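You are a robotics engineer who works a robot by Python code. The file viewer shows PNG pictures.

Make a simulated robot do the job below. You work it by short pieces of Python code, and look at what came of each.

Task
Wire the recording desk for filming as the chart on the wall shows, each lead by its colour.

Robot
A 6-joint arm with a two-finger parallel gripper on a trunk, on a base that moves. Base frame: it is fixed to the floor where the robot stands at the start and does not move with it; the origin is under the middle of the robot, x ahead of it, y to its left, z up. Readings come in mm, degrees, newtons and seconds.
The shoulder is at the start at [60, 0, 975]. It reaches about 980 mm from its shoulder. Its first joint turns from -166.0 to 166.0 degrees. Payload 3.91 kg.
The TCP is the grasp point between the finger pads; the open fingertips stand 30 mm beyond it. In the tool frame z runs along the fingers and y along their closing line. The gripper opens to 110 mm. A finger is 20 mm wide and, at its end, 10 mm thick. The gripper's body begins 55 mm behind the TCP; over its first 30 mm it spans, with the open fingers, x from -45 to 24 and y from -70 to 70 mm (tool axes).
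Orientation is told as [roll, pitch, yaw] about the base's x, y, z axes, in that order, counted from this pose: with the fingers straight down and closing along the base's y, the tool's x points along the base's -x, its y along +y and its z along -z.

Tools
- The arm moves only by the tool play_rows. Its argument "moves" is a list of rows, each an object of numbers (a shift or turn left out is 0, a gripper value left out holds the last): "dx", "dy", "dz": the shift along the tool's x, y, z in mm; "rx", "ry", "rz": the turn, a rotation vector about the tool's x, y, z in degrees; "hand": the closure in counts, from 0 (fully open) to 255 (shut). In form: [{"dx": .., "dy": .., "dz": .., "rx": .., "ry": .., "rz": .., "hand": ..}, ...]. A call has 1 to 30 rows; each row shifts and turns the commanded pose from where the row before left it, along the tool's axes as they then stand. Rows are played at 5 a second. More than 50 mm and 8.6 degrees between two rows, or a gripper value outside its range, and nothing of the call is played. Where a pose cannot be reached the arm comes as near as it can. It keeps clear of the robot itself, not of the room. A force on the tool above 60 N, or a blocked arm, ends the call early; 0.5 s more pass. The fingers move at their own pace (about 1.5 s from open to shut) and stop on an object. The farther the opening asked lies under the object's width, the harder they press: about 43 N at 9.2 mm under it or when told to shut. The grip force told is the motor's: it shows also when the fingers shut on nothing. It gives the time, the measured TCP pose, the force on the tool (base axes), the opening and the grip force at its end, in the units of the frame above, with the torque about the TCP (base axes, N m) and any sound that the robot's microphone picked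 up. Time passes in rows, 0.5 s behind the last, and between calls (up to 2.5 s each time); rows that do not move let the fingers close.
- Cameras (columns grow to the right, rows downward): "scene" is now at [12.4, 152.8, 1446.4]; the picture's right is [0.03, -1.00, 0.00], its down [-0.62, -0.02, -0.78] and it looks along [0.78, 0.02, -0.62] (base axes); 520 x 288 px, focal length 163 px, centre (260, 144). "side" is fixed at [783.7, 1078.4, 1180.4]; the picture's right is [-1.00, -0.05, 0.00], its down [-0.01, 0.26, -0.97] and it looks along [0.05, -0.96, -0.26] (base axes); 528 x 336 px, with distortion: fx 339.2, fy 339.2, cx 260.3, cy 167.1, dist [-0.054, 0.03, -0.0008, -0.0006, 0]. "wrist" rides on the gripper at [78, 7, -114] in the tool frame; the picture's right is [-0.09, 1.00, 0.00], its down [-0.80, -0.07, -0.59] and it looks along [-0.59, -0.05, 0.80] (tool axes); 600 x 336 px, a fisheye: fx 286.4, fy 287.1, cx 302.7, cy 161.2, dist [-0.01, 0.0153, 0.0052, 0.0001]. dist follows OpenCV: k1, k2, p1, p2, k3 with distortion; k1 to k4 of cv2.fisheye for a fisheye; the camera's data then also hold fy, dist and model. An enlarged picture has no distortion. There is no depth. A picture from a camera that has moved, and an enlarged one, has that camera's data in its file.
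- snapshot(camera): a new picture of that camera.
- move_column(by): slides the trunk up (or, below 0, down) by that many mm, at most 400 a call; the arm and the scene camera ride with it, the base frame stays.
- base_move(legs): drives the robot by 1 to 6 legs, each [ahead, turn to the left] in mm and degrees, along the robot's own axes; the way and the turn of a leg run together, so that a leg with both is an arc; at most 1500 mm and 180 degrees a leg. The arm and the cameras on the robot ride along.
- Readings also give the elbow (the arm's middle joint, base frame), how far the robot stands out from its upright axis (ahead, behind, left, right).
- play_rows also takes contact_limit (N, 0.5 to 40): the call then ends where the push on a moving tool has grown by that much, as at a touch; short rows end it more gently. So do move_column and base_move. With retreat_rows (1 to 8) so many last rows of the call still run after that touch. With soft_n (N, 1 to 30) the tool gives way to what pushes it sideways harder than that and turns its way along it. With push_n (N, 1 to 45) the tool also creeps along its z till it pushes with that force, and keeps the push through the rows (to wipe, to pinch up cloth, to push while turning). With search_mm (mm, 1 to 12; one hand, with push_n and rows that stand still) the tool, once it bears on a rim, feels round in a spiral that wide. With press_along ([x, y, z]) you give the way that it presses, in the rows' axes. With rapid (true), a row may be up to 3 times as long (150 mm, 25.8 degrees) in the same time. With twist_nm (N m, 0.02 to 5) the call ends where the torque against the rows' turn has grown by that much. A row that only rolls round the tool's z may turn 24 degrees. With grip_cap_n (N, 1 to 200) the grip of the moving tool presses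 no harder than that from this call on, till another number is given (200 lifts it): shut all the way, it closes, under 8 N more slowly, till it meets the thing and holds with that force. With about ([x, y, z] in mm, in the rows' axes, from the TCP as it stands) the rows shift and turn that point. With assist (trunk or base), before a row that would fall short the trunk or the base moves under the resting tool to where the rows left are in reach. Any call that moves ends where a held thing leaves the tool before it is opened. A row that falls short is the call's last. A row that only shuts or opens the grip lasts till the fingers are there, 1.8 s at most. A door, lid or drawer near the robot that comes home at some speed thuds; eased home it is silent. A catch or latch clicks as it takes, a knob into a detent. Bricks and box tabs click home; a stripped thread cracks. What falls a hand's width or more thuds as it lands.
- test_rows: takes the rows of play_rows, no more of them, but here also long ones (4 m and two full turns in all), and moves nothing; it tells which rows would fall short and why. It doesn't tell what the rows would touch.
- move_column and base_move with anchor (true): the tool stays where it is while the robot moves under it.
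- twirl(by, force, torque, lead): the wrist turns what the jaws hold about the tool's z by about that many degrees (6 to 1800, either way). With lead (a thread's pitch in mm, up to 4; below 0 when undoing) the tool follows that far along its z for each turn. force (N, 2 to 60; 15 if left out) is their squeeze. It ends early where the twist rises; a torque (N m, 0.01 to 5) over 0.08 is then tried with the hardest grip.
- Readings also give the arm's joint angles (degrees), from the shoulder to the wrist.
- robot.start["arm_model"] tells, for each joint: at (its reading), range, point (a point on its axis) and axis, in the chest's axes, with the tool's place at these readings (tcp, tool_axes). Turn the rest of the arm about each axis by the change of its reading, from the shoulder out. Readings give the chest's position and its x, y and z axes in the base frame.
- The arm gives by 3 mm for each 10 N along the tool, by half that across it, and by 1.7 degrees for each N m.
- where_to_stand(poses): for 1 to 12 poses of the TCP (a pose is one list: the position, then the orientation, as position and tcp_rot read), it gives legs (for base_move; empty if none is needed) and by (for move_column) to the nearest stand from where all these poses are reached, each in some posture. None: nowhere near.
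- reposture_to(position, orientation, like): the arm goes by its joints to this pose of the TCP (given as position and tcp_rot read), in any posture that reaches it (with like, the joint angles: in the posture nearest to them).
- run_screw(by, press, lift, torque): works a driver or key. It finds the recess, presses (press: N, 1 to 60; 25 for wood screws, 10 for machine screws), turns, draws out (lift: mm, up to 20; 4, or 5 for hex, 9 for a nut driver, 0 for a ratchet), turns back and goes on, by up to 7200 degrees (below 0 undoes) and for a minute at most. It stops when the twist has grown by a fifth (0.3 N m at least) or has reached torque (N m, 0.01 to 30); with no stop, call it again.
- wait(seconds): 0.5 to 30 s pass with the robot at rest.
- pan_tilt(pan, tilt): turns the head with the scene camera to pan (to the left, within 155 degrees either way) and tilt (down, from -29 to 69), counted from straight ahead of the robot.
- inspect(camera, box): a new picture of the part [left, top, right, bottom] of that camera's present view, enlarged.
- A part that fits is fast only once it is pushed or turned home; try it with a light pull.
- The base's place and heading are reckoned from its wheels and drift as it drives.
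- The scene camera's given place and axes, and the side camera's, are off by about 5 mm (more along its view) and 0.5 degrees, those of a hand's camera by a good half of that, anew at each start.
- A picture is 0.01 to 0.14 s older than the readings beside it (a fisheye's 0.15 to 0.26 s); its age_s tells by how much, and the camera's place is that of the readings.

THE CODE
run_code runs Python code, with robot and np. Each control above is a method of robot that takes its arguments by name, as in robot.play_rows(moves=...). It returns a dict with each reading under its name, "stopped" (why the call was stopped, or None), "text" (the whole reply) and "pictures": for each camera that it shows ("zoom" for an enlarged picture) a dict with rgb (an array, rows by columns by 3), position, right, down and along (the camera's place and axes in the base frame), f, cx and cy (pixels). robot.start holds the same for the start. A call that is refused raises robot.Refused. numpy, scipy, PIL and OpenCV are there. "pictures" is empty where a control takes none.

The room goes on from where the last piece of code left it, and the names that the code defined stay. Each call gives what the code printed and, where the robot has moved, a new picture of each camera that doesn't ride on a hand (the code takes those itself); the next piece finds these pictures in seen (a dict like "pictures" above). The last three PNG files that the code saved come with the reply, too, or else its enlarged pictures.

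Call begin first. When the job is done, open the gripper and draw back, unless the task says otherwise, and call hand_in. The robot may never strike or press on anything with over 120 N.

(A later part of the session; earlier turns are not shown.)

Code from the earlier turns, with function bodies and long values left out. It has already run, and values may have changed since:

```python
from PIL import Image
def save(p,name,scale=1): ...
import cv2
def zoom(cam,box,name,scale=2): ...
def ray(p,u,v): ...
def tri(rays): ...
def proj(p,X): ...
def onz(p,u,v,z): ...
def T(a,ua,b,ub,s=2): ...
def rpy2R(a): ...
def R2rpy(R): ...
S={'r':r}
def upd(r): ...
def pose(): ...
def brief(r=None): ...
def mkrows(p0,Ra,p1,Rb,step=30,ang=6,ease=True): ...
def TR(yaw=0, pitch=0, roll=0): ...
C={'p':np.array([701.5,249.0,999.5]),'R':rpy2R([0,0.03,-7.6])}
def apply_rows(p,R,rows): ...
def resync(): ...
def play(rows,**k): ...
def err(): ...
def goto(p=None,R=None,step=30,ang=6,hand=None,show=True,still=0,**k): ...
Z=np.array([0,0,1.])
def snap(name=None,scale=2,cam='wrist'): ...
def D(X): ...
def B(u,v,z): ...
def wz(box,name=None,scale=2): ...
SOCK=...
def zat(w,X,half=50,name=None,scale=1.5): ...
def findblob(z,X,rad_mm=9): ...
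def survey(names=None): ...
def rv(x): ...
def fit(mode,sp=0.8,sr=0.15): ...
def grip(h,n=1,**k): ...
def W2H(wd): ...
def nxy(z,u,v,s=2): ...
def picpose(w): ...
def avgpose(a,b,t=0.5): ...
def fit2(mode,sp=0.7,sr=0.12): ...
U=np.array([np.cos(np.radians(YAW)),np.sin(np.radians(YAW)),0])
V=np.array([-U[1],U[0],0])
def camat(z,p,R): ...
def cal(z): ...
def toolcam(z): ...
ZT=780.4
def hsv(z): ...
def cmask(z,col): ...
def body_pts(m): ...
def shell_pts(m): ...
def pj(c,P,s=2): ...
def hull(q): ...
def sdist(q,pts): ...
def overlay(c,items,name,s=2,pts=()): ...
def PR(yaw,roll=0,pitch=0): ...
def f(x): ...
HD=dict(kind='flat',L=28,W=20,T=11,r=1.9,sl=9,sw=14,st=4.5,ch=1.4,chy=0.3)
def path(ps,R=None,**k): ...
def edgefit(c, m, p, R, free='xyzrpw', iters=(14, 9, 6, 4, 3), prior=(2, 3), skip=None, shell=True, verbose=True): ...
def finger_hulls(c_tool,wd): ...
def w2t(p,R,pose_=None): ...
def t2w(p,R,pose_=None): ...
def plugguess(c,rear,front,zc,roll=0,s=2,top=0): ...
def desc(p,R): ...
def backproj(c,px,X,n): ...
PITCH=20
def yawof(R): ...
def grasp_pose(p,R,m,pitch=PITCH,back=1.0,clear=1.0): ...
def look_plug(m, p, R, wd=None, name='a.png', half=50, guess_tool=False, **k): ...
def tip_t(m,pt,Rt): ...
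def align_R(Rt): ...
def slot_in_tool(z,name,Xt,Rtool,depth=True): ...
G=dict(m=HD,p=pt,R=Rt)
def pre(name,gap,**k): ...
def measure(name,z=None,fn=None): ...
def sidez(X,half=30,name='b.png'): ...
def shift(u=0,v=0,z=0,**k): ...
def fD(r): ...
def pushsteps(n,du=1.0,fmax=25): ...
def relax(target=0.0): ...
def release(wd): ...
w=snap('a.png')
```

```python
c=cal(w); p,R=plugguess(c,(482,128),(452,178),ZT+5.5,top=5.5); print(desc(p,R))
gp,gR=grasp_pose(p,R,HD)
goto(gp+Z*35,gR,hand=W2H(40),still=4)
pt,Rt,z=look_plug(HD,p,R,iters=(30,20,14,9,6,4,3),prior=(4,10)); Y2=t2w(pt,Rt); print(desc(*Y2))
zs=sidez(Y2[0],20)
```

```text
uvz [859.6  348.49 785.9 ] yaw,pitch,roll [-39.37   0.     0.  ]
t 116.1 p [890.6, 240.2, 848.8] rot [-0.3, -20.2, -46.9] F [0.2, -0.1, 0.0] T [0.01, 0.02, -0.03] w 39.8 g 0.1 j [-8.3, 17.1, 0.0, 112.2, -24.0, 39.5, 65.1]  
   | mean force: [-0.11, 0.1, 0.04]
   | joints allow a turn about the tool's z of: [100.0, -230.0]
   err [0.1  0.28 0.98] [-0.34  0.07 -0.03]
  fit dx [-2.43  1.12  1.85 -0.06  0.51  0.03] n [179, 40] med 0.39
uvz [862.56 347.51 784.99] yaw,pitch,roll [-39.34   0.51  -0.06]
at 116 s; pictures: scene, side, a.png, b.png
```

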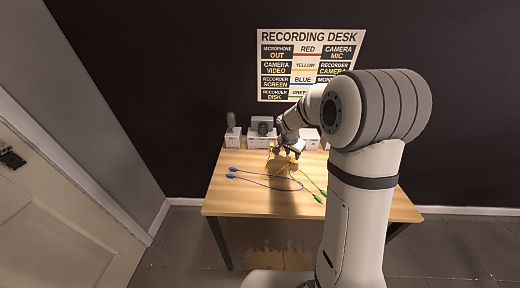

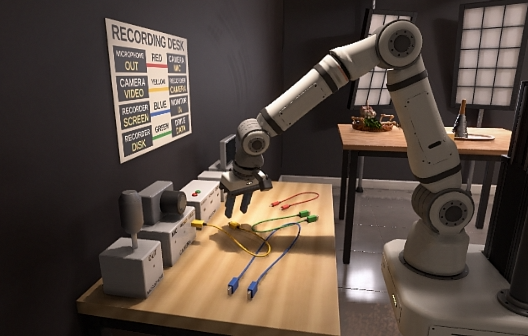

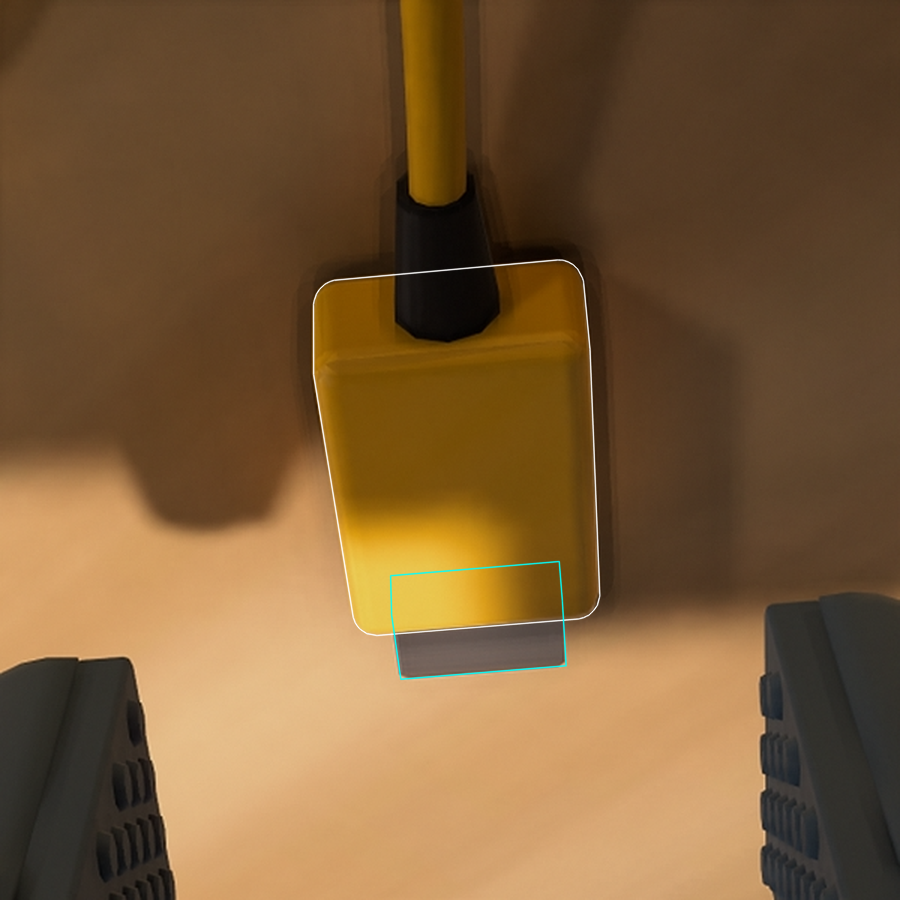

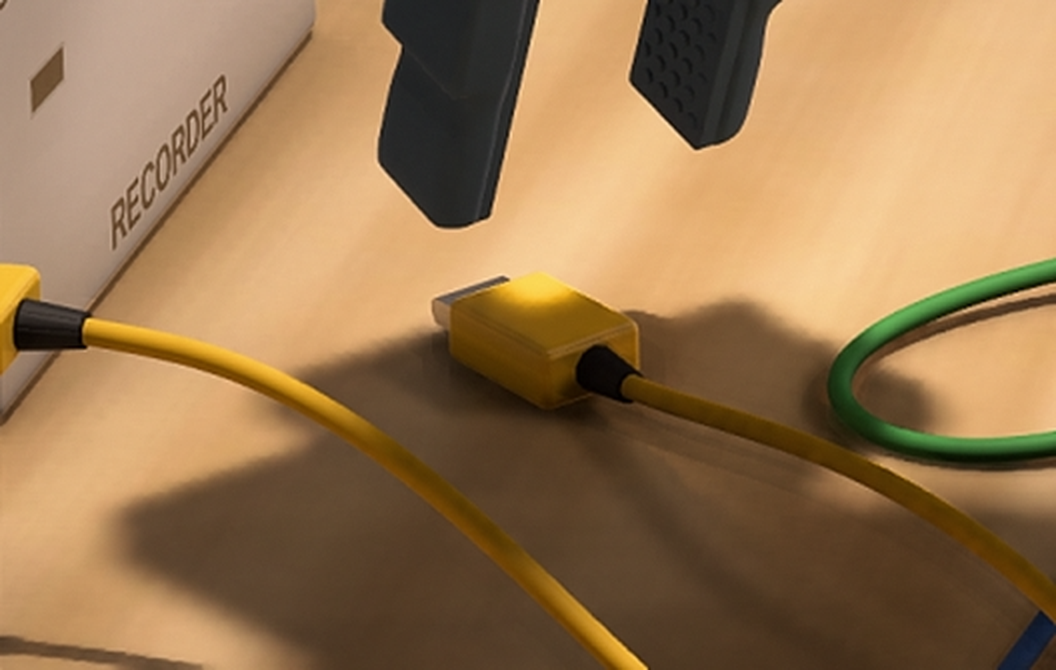

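```python
def pick(m,p,R,wd,pitch=PITCH,clear=1.0,back=1.0,lift=20,close=255):
    gp,gR=grasp_pose(p,R,m,pitch,back,clear)
    goto(gp+Z*12,gR,step=8,hand=W2H(wd),show=False,still=3)
    pt,Rt,z=look_plug(m,p,R,name=None); p,R=t2w(pt,Rt); print(desc(p,R))
    gp,gR=grasp_pose(p,R,m,pitch,back,clear)
    r=goto(gp,gR,step=2,contact_limit=5,still=1,show=False)
    if r['stopped']: print('STOPPED',r['stopped'],r['position'])
    pt,Rt=w2t(p,R); pt[1]=0
    r=grip(close,2); brief(r)
    goto(C['p']+Z*lift,step=5,still=3,show=False)
    pt,Rt,z=look_plug(m,pt,Rt,guess_tool=True,name='a.png'); print(pt,desc(*t2w(pt,Rt)))
    G.update(m=m,p=pt,R=Rt)
pick(HD,*Y2,30)
pre('CAMERA',45,step=10,ang=4,show=False); pre('CAMERA',12,step=6,still=4)
a,b=measure('CAMERA',fn='b.png')
```

```text
fit dx [-1.49 -0.69 -0.86 -0.07  0.55 -0.06] n [195, 42] med 0.01
uvz [862.98 346.27 786.31] yaw,pitch,roll [-39.39   1.06  -0.14]
t 120.4 p [893.5, 237.1, 813.2] rot [-0.3, -20.2, -46.9] F [-0.4, -0.1, 0.2] T [-0.02, -0.01, -0.03] w 18.7 g 43.0 j [-8.0, 20.5, 0.0, 113.6, -26.7, 35.1, 68.2]  
   | mean force: [0.11, -0.1, 0.07]
   | joints allow a turn about the tool's z of: [100.0, -240.0]
  fit dx [ 1.14  0.06  0.21 -0.29  0.23 -0.29] n [88, 42] med 0.47
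[-0.16  0.06 29.33] uvz [862.24 346.96 805.72] yaw,pitch,roll [-39.68   1.29  -0.43]
t 126.4 p [934.3, 235.3, 856.7] rot [0.3, -21.1, -7.4] F [0.4, 0.1, -0.8] T [-0.02, -0.02, -0.01] w 18.7 g 42.3 j [-2.7, 18.9, 0.0, 108.0, -1.6, 32.0, 4.0]  
   | mean force: [-0.1, -0.19, -0.22]
   | joints allow a turn about the tool's z of: [170.0, -170.0]
   err [-0.24 -0.04 -1.22] [-0.12  0.21  0.02]
CAMERA slot minus tip (u,v,z): by pose [12.19 -0.28  0.03]  by size [12.78 -0.3  -0.36] size 15.12 5.68
at 126 s; pictures: scene, side, a.png, b.png
```

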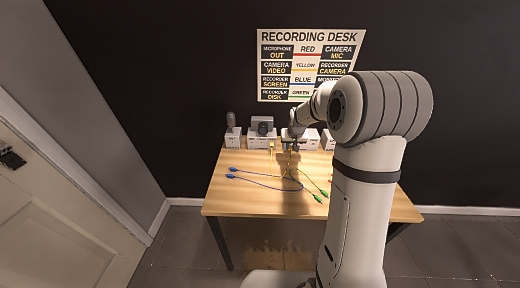

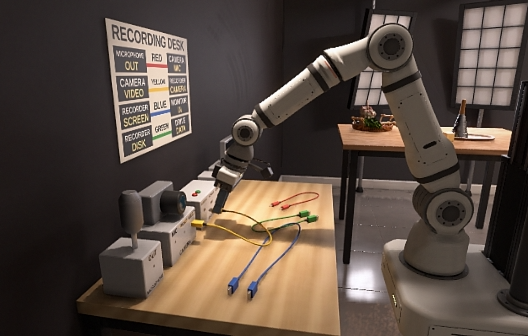

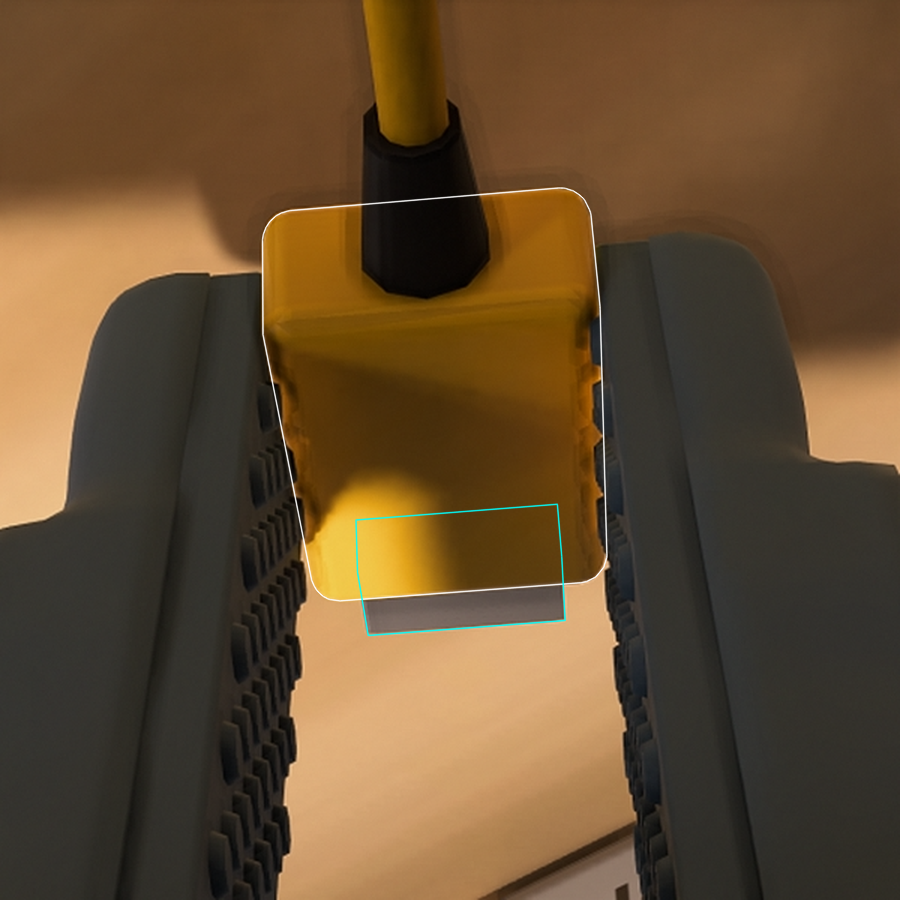

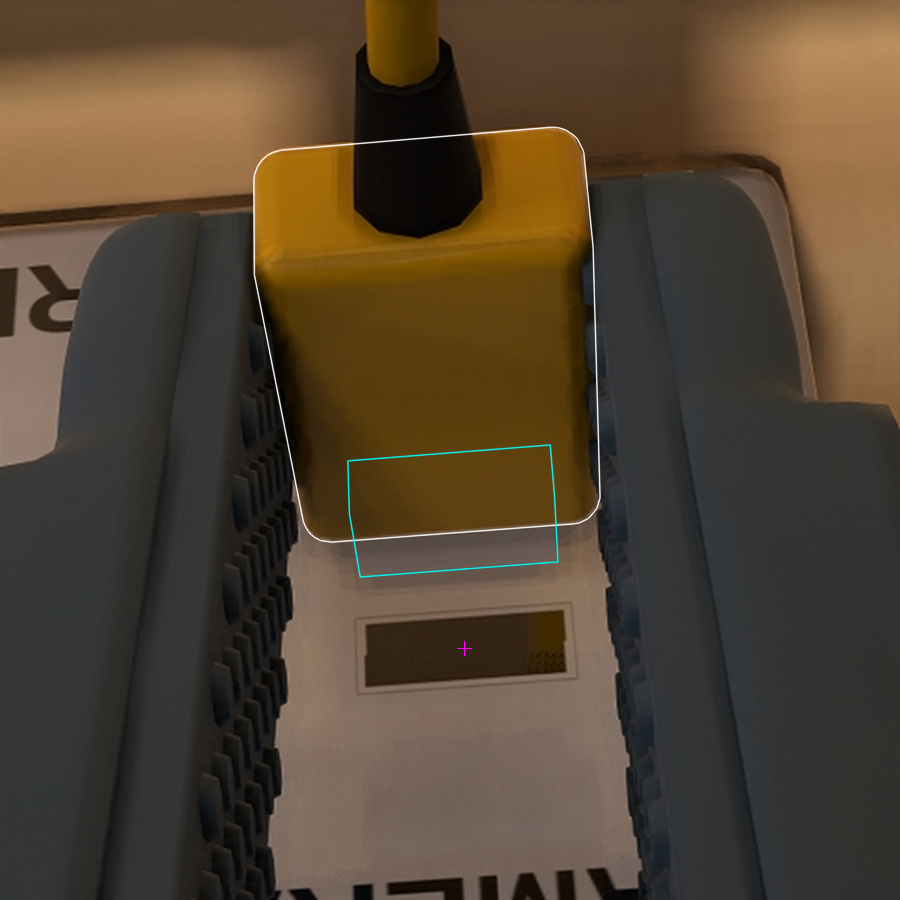

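```python
def approach(name,a,b,gap=7.5):
    d=(a+b)/2; shift(d[0]-gap,d[1],d[2],step=3,still=4,show=False)
    a,b=measure(name,fn='a.png'); d=(a+b)/2
    shift(0,d[1]*0.8,d[2]*0.8,show=False)
    u0=D(C['p'])[0]; cp,cR=C['p'].copy(),C['R'].copy()
    r=shift(d[0]+4,step=1.0,contact_limit=4,show=False)
    print('stopped',r['stopped'],'depth in',D(C['p'])[0]-u0-d[0])
    # keep the commanded line
    C['R']=cR; C['p']=cp+U*(D(C['p'])[0]-u0)
    return u0+d[0]
uf=approach('CAMERA',a,b)
r=pushsteps(4,1.5,12); print('depth',D(r['position'])[0]-uf)
zs=sidez(SOCK['CAMERA']-U*20)
```

```text
CAMERA slot minus tip (u,v,z): by pose [7.37 0.46 0.51]  by size [ 8.71  0.42 -0.4 ] size 15.05 5.68
stopped stopped in row 13: the force on the tool changed by as much as was asked; the commanded pose now lies on the row's line, as far along as the tool got depth in 3.059777230836687
0 cmd u 912.8 meas [911.18 357.85 857.6 ] F [-2.84 -0.27 -1.85] T [ 0.    0.13 -0.01] [] 
1 cmd u 914.3 meas [911.76 358.03 857.4 ] F [-5.74 -0.37 -1.23] T [ 0.01  0.17 -0.04] [] 
2 cmd u 915.8 meas [912.66 357.34 858.7 ] F [-8.26 -0.43 -0.64] T [-0.03  0.29 -0.02] [] 
3 cmd u 917.3 meas [913.07 357.3  858.7 ] F [-9.6  -0.26 -0.35] T [-0.04  0.29 -0.02] [] 
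depth 4.837423122444193
at 135 s; pictures: scene, side, a.png, b.png
```

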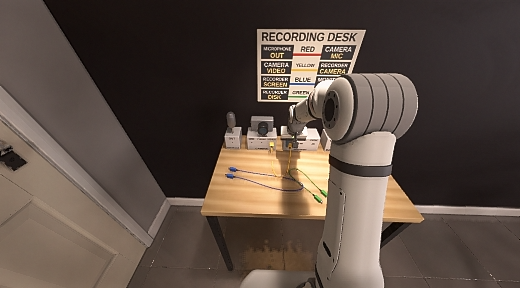

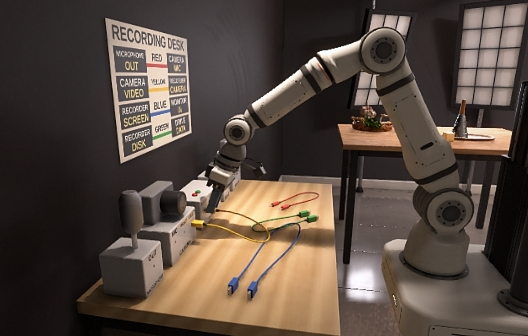

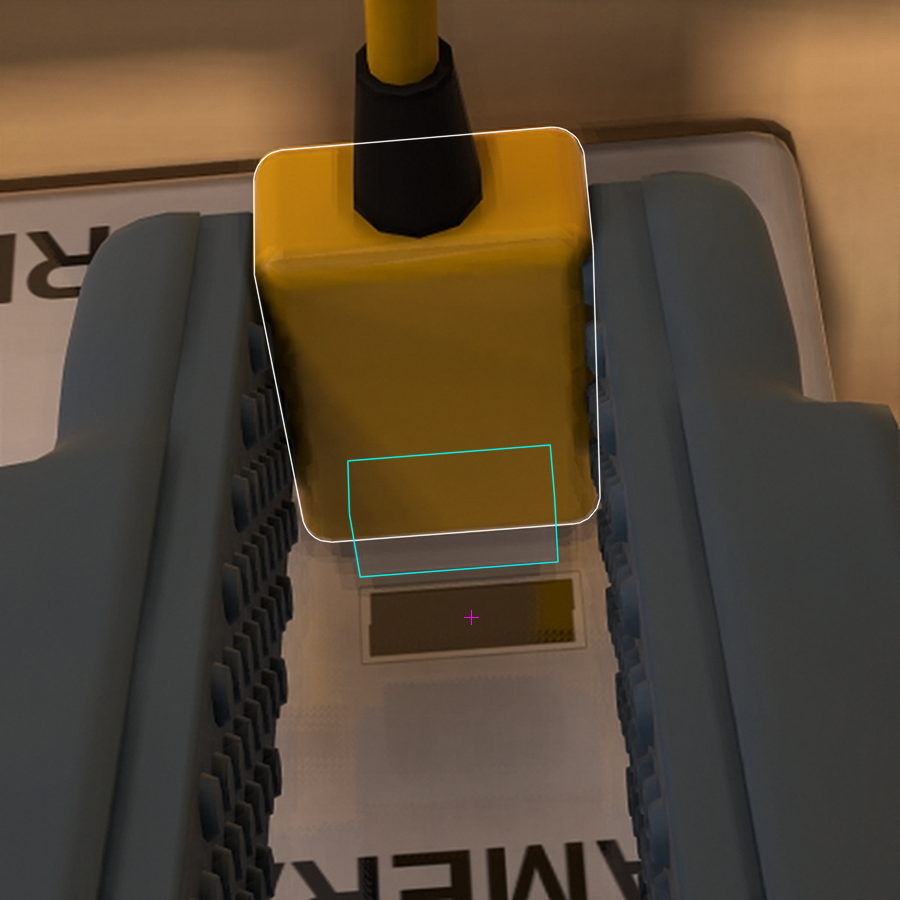

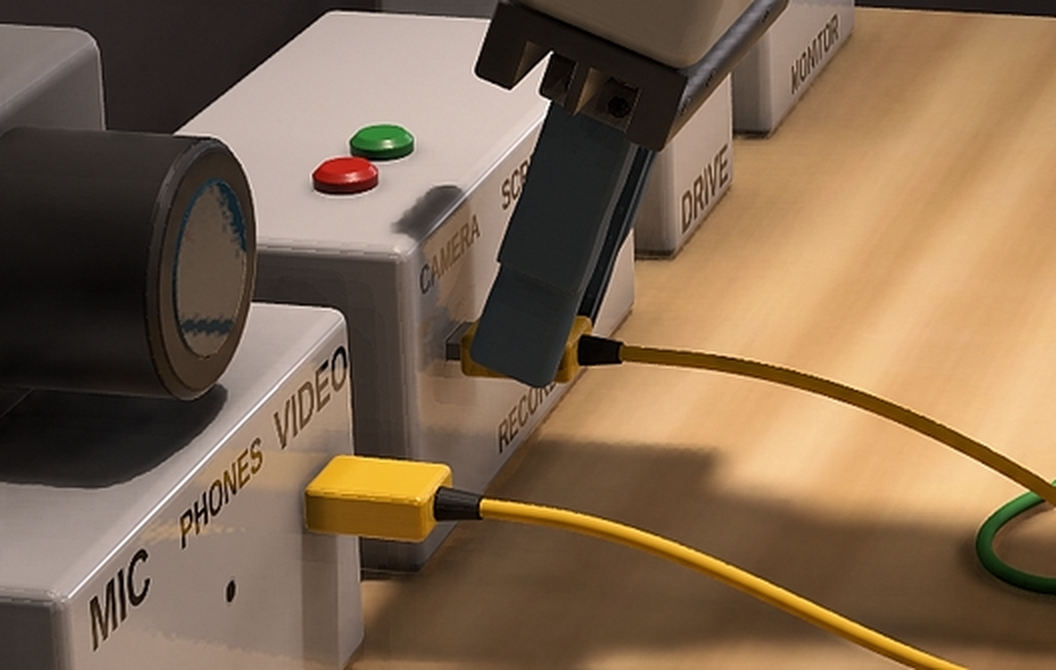

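```python
r=pushsteps(9,1.2,16); print('depth',D(r['position'])[0]-uf)
zs=sidez(SOCK['CAMERA']-U*20)
```

```text
0 cmd u 918.5 meas [915.57 357.43 857.5 ] F [-8.07 -0.46 -0.84] T [-0.03  0.19 -0.01] [] 
1 cmd u 919.7 meas [916.51 357.96 858.1 ] F [-8.02 -0.42 -2.35] T [ 0.01  0.28 -0.04] ['heard: snap'] 
2 cmd u 920.9 meas [916.91 357.21 856.9 ] F [-9.05 -0.81 -3.07] T [-0.02  0.33  0.01] [] 
3 cmd u 922.1 meas [916.91 357.21 856.9 ] F [-10.35  -0.5   -0.96] T [-0.05  0.38 -0.01] [] 
4 cmd u 923.3 meas [917.11 357.23 857.  ] F [-14.72  -0.55  -0.85] T [-0.03  0.43 -0.06] [] 
5 cmd u 924.5 meas [917.2  357.34 857.1 ] F [-17.79  -3.1   -0.89] T [-0.09  0.48 -0.03] [] 
depth 8.967535032604133
at 141 s; pictures: scene, side, b.png
```

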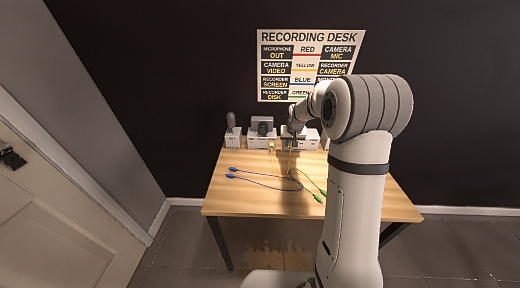

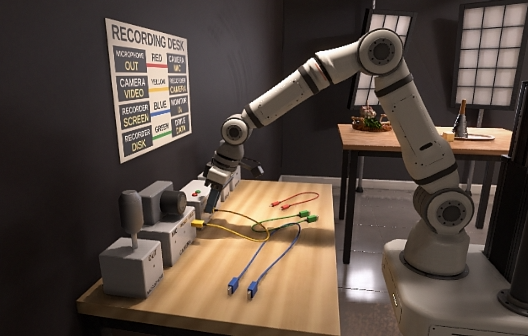

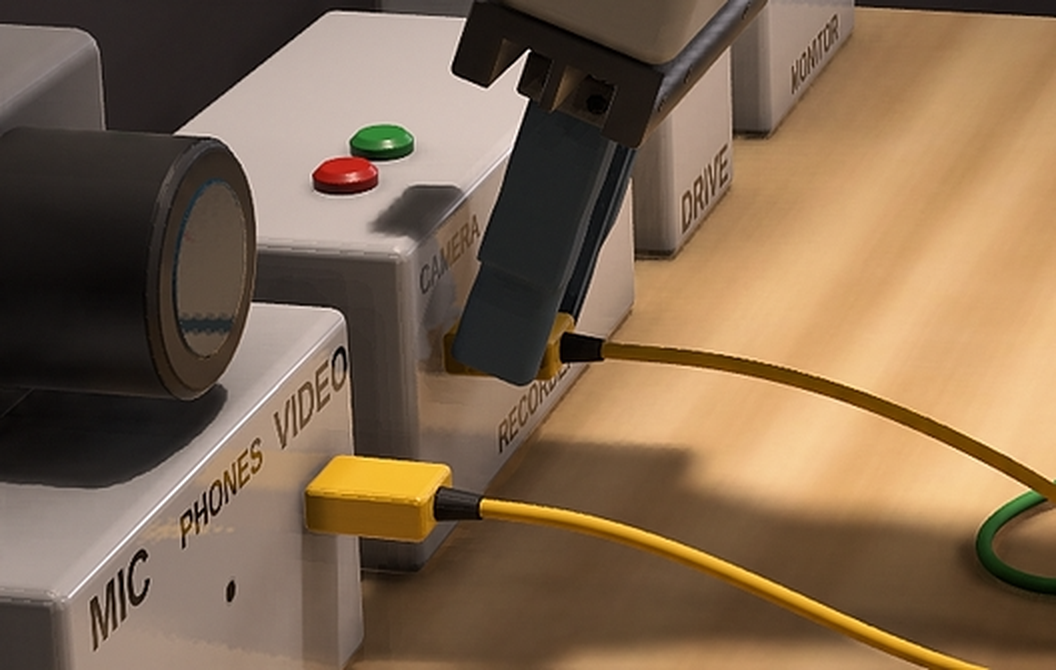

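```python
relax(0); relax(2.5); relax(-1)
release(30)
goto(B(800,330,960),TR(0,0),hand=0,show=False)
goto(B(730,300,960),TR(0,0),still=3)
w=snap('a.png'); zs=zoom('side',[140,185,330,305],'b.png')
```

```text
relax [ 4.48 -2.14 -3.47] [916.49 357.35 856.5 ]
  relax [-0.57 -0.36 -3.9 ] [916.6  357.26 856.7 ]
  relax [ 1.72 -0.22 -2.74] [916.5  357.25 856.5 ]
  relax [ 1.98  0.2  -1.76] [916.4  357.24 856.5 ]
  relax [ 2.74  0.01 -1.48] [916.4  357.24 856.5 ]
  relax [-2.6  -0.19 -1.43] [916.6  357.26 856.6 ]
  relax [-2.81 -0.7  -3.58] [916.7  357.28 856.7 ]
  relax [-0.83 -0.22 -4.71] [916.6  357.26 856.7 ]
open 30.9 [-0.46 -0.26  0.24]
t 154.3 p [761.2, 201.8, 961.6] rot [-0.1, 0.1, -7.5] F [0.8, 0.3, 0.1] T [-0.03, 0.0, -0.02] w 109.6 g 0.1 j [4.7, -0.2, 0.0, 112.9, -0.1, 67.3, -4.5]  
   | mean force: [-0.24, -0.13, -0.25]
   | joints allow a turn about the tool's z of: [170.0, -160.0]
   err [-2.06  0.98  1.6 ] [-0.09  0.11  0.1 ]
at 154 s; pictures: scene, side, a.png, b.png
```

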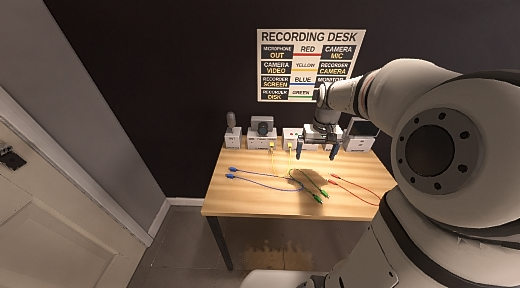

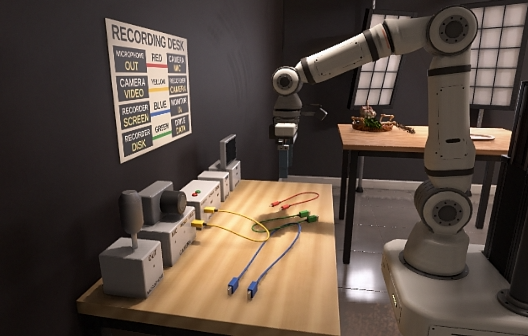

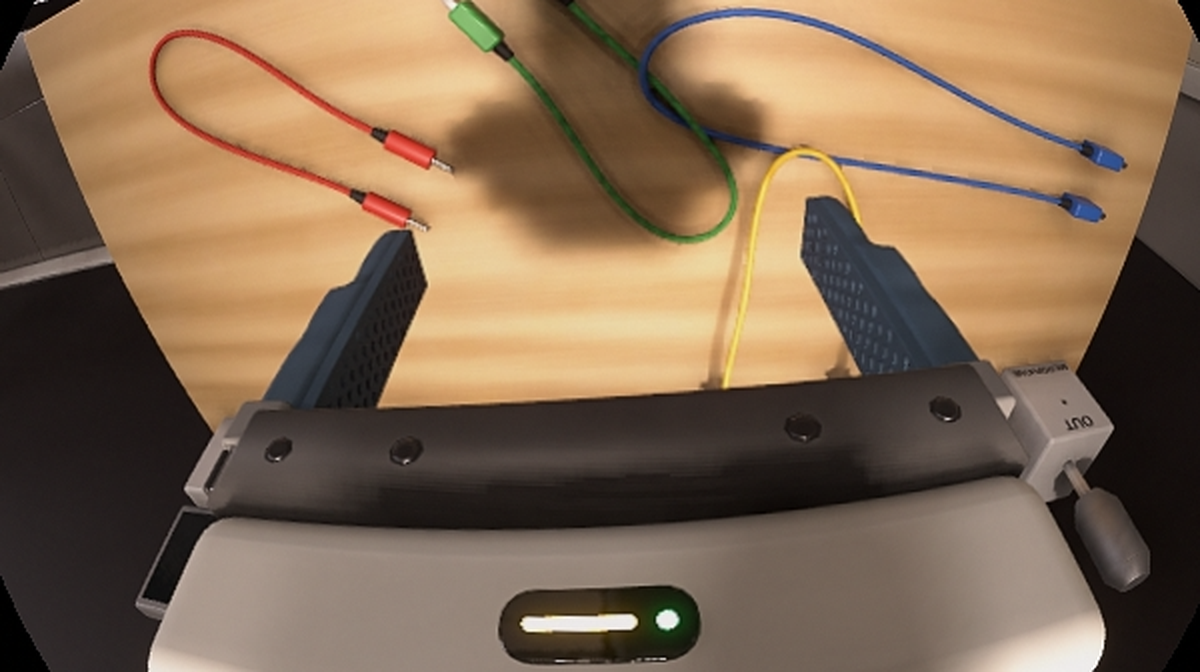

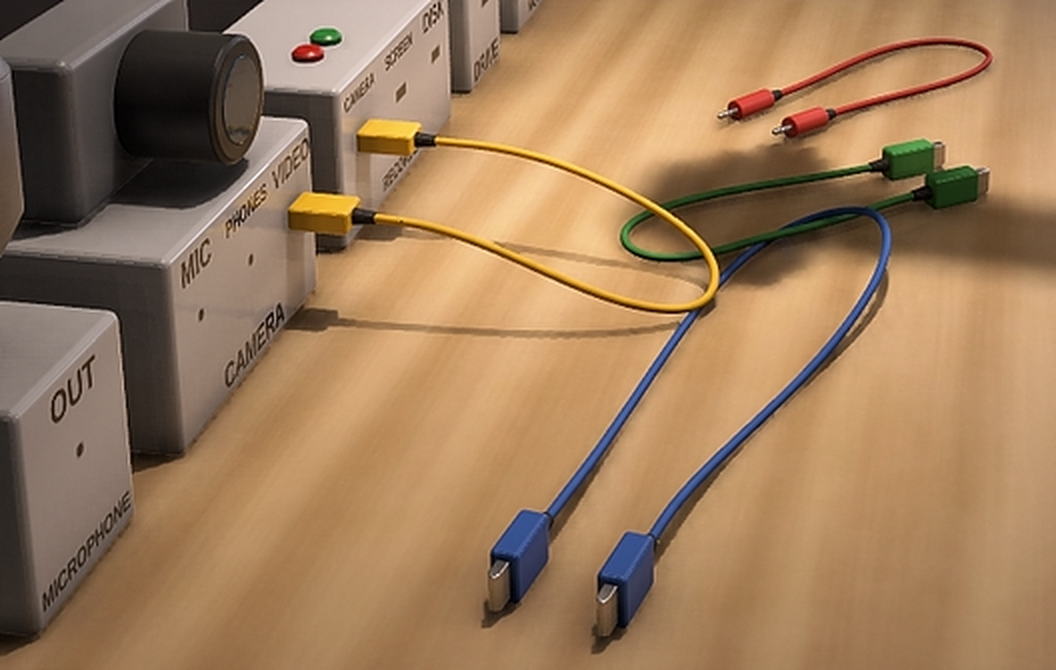

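```python
def projmany(c,P):
    d=P-c['position']; x,y,z=d@c['right'],d@c['down'],d@c['along']
    if c.get('model')=='fisheye':
        r=np.hypot(x,y); th=np.arctan2(r,z); k=c['dist']; td=th*(1+k[0]*th**2+k[1]*th**4+k[2]*th**6+k[3]*th**8)
        return c['cx']+c['f']*td*x/np.maximum(r,1e-9),c['cy']+c['fy']*td*y/np.maximum(r,1e-9),z
    return c['cx']+c['f']*x/z,c['cy']+c['f']*y/z,z
def topmap(views,name='map.png',z=787,s=1.5,u0=560,u1=980,v0=-100,v1=720):
    uu,vv=np.meshgrid(u1-np.arange(int((u1-u0)*s))/s,v1-np.arange(int((v1-v0)*s))/s,indexing='ij')
    P=uu[...,None]*U+vv[...,None]*V+z*Z; out=np.zeros(uu.shape+(3,),np.uint8); best=np.full(uu.shape,1e9)
    for c in views:
        x,y,zz=projmany(c,P); im=cv2.remap(c['rgb'],(x-0.5).astype(np.float32),(y-0.5).astype(np.float32),cv2.INTER_CUBIC)
        H,W=c['rgb'].shape[:2]; ok=(x>1)&(x<W-1)&(y>1)&(y<H-1)&(zz>0)
        if c.get('model')=='fisheye':
            ok&=y<200-(x-100)*0.055; ok&=~((y>93)&(((x<222)&(x>215-(y-95)*1.0))|((x>395)&(x<425+(y-95)*1.0))))
        d=np.linalg.norm(P-c['position'],axis=-1); d[~ok]=1e10; m=d<best; out[m]=im[m]; best[m]=d[m]
    for u in range(600,u1,50): cv2.line(out,(0,int((u1-u)*s)),(out.shape[1],int((u1-u)*s)),(90,90,90),1); cv2.putText(out,str(u),(2,int((u1-u)*s)-2),0,0.45,(255,255,255),1)
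    for v in range(-50,v1,50): cv2.line(out,(int((v1-v)*s),0),(int((v1-v)*s),out.shape[0]),(90,90,90),1); cv2.putText(out,str(v),(int((v1-v)*s)+2,out.shape[0]-4),0,0.45,(255,255,255),1)
    Image.fromarray(out).save(name)
def overview(vs=(130,330,520),u=745,z=1000):
    views=[]
    if C['p'][2]<z-60: goto(C['p']*[1,1,0]+Z*(z-50),hand=0,show=False)
    for v in vs:
        goto(B(u,v,z),TR(0,-6),hand=0,still=3,show=False); views.append(cal(snap()))
    topmap(views); return views
views=overview()
```

```text
at 160 s; pictures: scene, side, map.png
```

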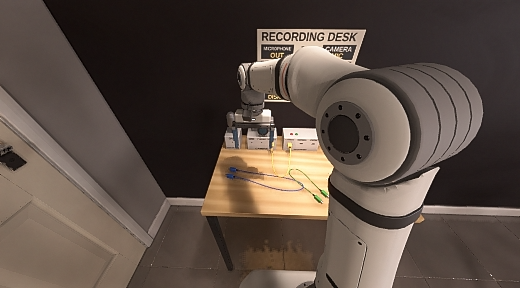

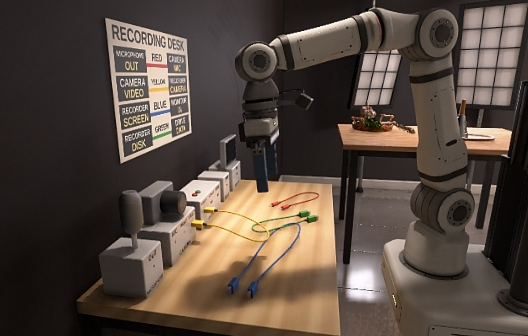

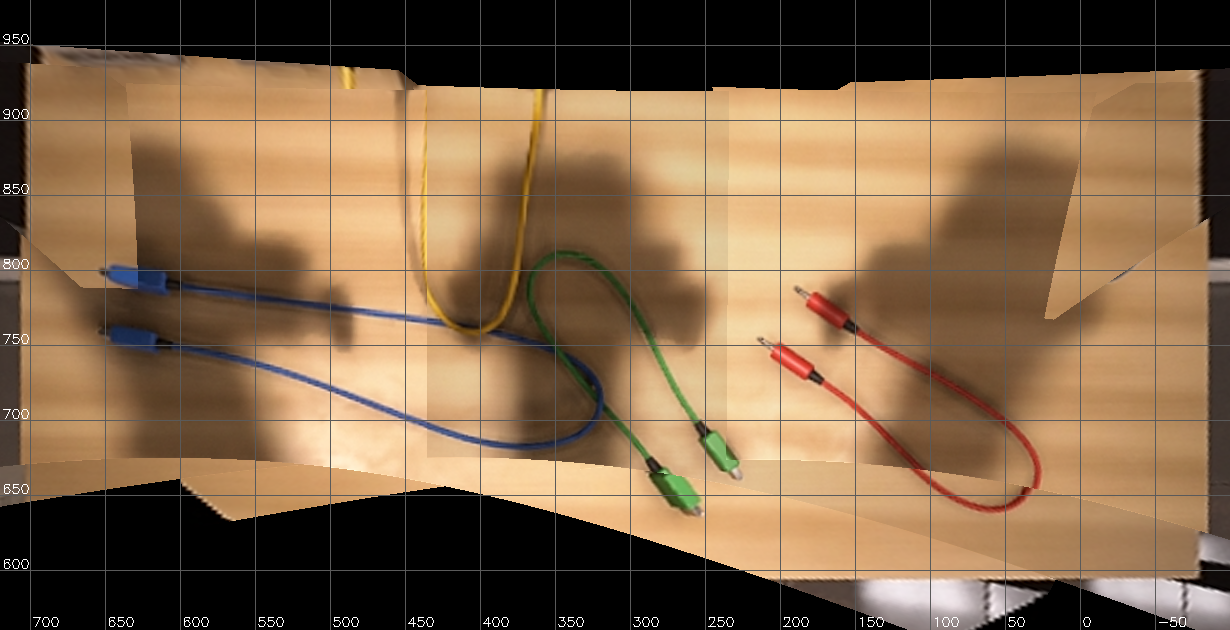

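```python
goto(B(790,340,900),TR(-90,0),hand=W2H(40),show=False)
goto(B(790,340,870),TR(-90,0),still=3)
w=snap('a.png'); za=zat(cal(w),B(790,340,785),70,'b.png')
zs=zoom('side',[235,205,325,255],'c.png')
```

```text
t 164.9 p [826.5, 233.1, 873.1] rot [-0.1, 0.0, -97.6] F [0.2, -0.1, -0.7] T [0.0, 0.01, -0.02] w 40.5 g 0.0 j [-0.8, 12.8, 0.0, 111.8, 0.1, 55.6, 91.0]  
   | mean force: [-0.15, 0.39, -0.47]
   | joints allow a turn about the tool's z of: [80.0, -260.0]
   err [-1.53  0.57  3.1 ] [0.01 0.1  0.  ]
at 165 s; pictures: scene, side, a.png, b.png, c.png
```

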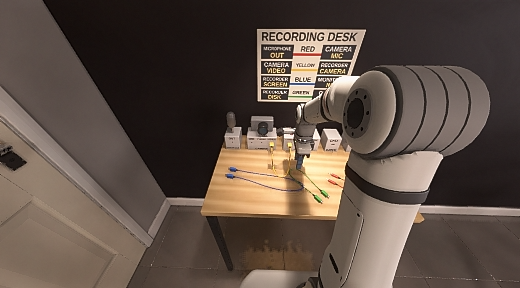

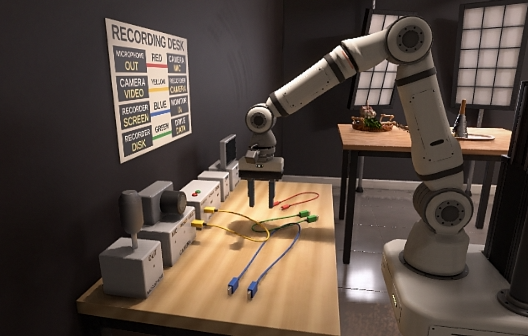

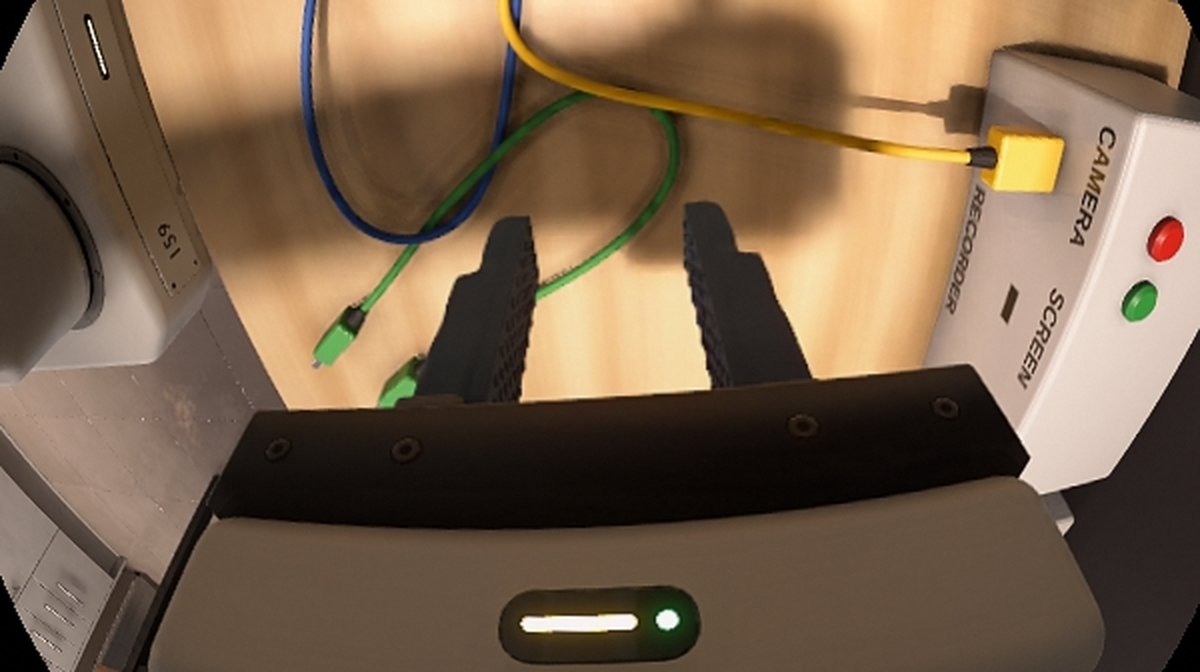

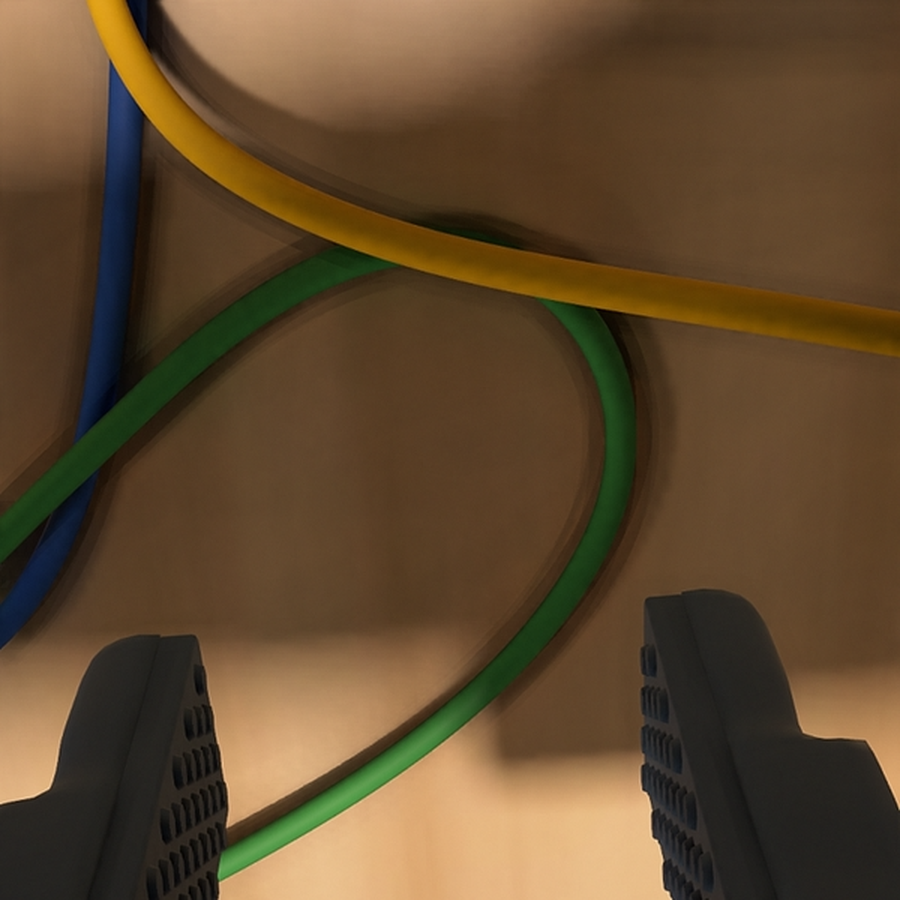

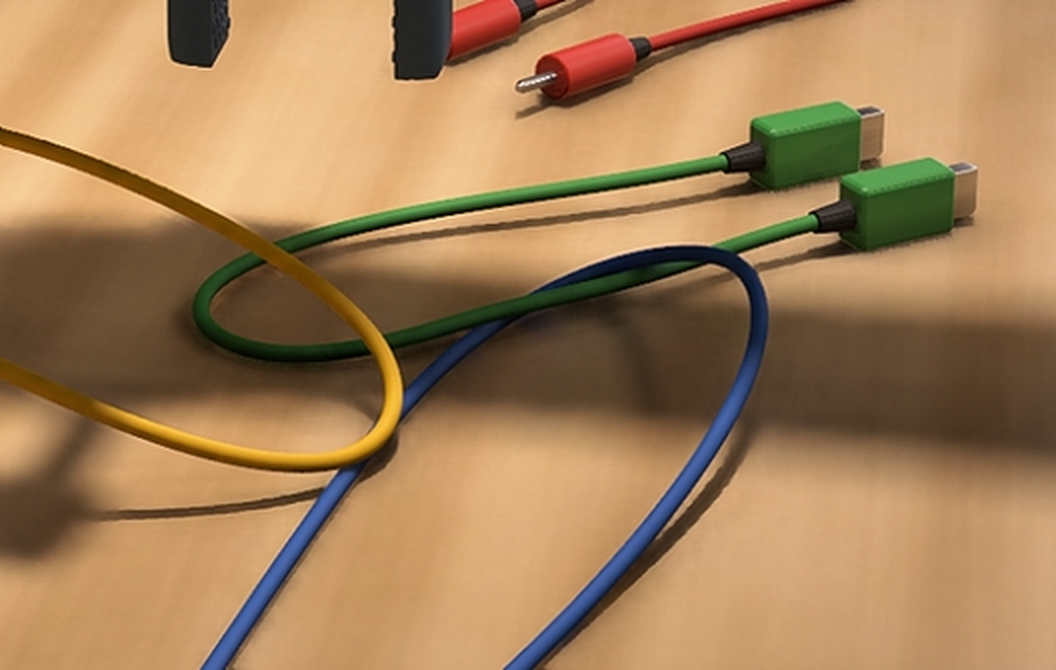

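```python
ca=cal(za); A_=onz(ca,620/1.5,440/1.5,ZT+2.2); print(D(A_), D(onz(ca,590/1.5,330/1.5,ZT+2.2)),D(onz(ca,585/1.5,570/1.5,ZT+2.2)))
goto(A_*[1,1,0]+Z*(ZT+30+25),TR(-90,0),hand=W2H(18),step=10,still=3)
w=snap(); z=zat(cal(w),A_,60,'a.png')
```

```text
[812.34 343.99 782.6 ] [808.92 357.78 782.6 ] [807.51 326.97 782.6 ]
t 166.6 p [848.9, 235.1, 837.2] rot [-0.2, 0.0, -97.6] F [-0.2, 0.9, 0.2] T [0.02, 0.01, 0.02] w 18.4 g 0.1 j [-1.3, 18.3, 0.0, 110.4, 0.1, 51.5, 91.5]  
   | mean force: [0.11, 0.06, -0.19]
   | joints allow a turn about the tool's z of: [80.0, -260.0]
   err [-1.8   1.57  1.8 ] [0.03 0.2  0.  ]
at 167 s; pictures: scene, side, a.png
```

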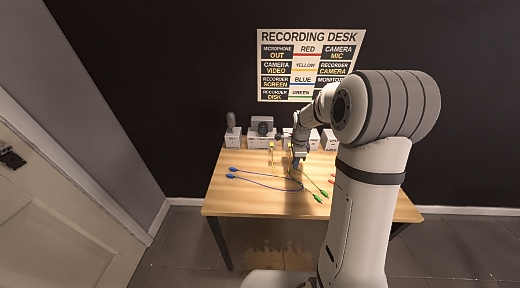

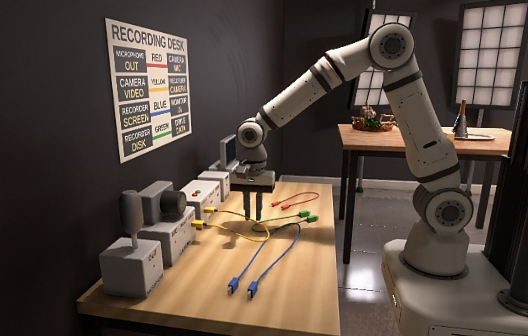

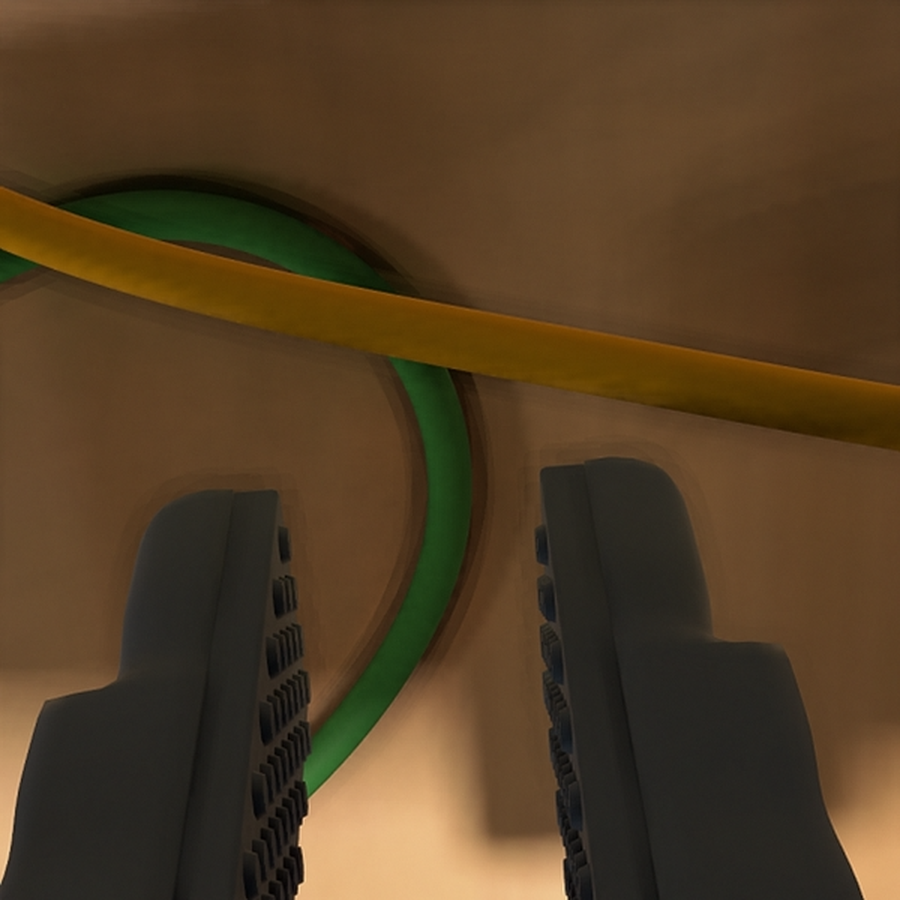

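```python
def touchdown(dz=12,lim=3):
    cp,cR=C['p'].copy(),C['R'].copy()
    r=goto(cp-Z*dz,step=1.0,contact_limit=lim,show=False)
    if r['stopped']: C['p']=cp*[1,1,0]+Z*r['position'][2]; C['R']=cR
    print('touch',bool(r['stopped']),r['position']); return r
shift(1,0,-19,step=6,show=False)
touchdown()
r=grip(255,3,grip_cap_n=12); brief(r)
shift(0,0,8,step=3,show=False); shift(0,-10,42,step=6,still=2)
w=snap('a.png'); zs=zoom('side',[215,185,335,265],'c.png')
```

```text
touch True [851.9, 233.1, 810.5]
t 172.4 p [850.3, 233.6, 809.6] rot [-0.1, 0.0, -97.6] F [0.1, -0.4, 0.6] T [0.03, -0.02, 0.01] w 3.5 g 13.0 j [-1.3, 20.6, 0.0, 111.6, 0.0, 47.9, 91.5]  
   | mean force: [-0.14, -0.03, 0.68]
   | joints allow a turn about the tool's z of: [80.0, -260.0]
t 175.4 p [849.6, 224.2, 861.7] rot [-0.1, 0.0, -97.6] F [0.1, 0.4, 0.0] T [0.01, 0.01, 0.01] w 3.1 g 12.8 j [-0.1, 16.7, 0.0, 108.4, 0.0, 55.1, 90.4]  
   | mean force: [-0.1, 0.12, -0.11]
   | joints allow a turn about the tool's z of: [80.0, -260.0]
   err [-0.77  0.71  1.2 ] [0.01 0.1  0.  ]
at 175 s; pictures: scene, side, a.png, c.png
```

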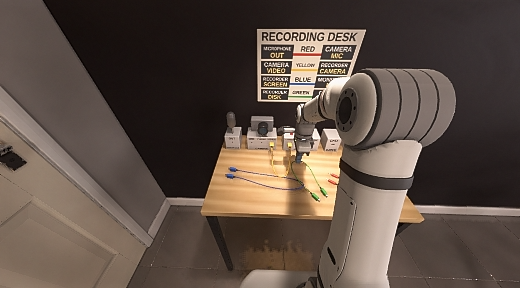

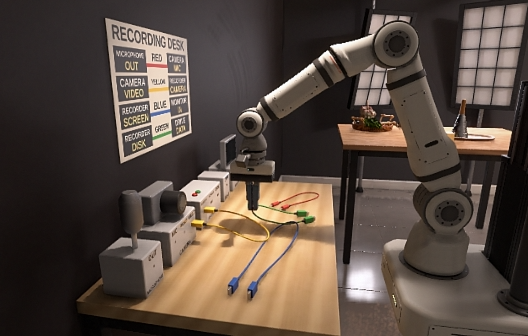

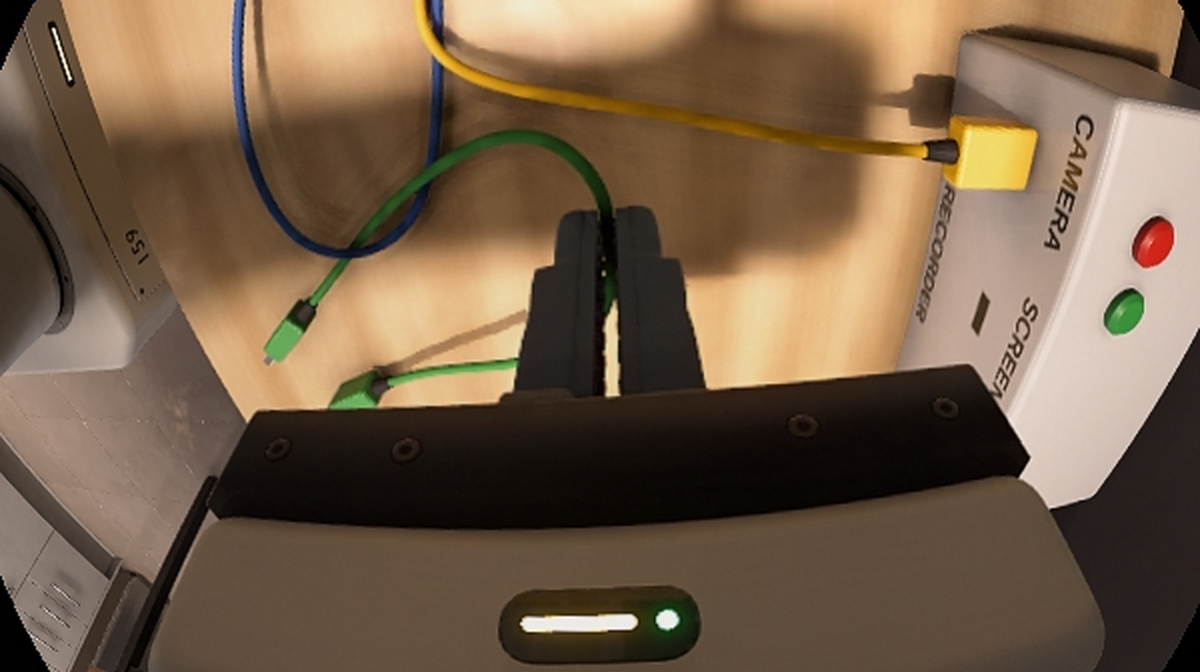

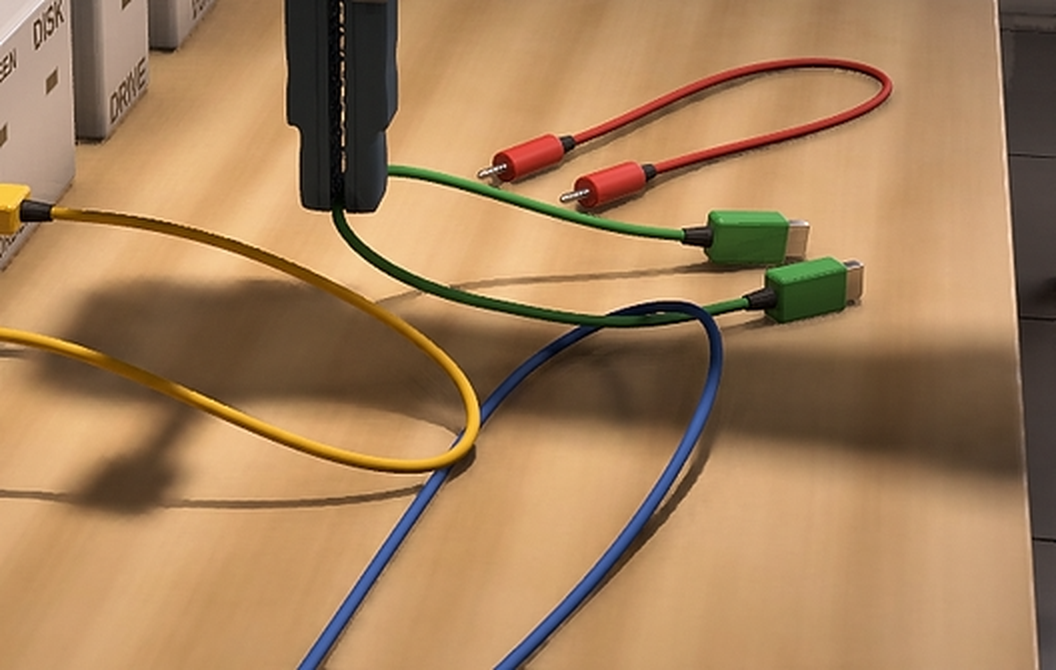

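```python
goto(B(820,345,ZT+30+75),step=6,show=False)
goto(B(842,385,ZT+30+85),step=5,still=2)
w=snap('a.png'); zs=zoom('side',[215,185,335,265],'c.png')
```

```text
t 179.4 p [884.1, 270.1, 894.2] rot [-0.1, 0.0, -97.6] F [0.0, -0.2, -0.2] T [-0.01, -0.01, 0.0] w 3.1 g 12.9 j [-5.8, 18.6, 0.0, 99.8, 0.0, 61.8, 96.0]  
   | mean force: [0.14, 0.22, 0.23]
   | joints allow a turn about the tool's z of: [70.0, -260.0]
   err [-1.42 -0.16 -1.2 ] [0.01 0.1  0.  ]
at 179 s; pictures: scene, side, a.png, c.png
```

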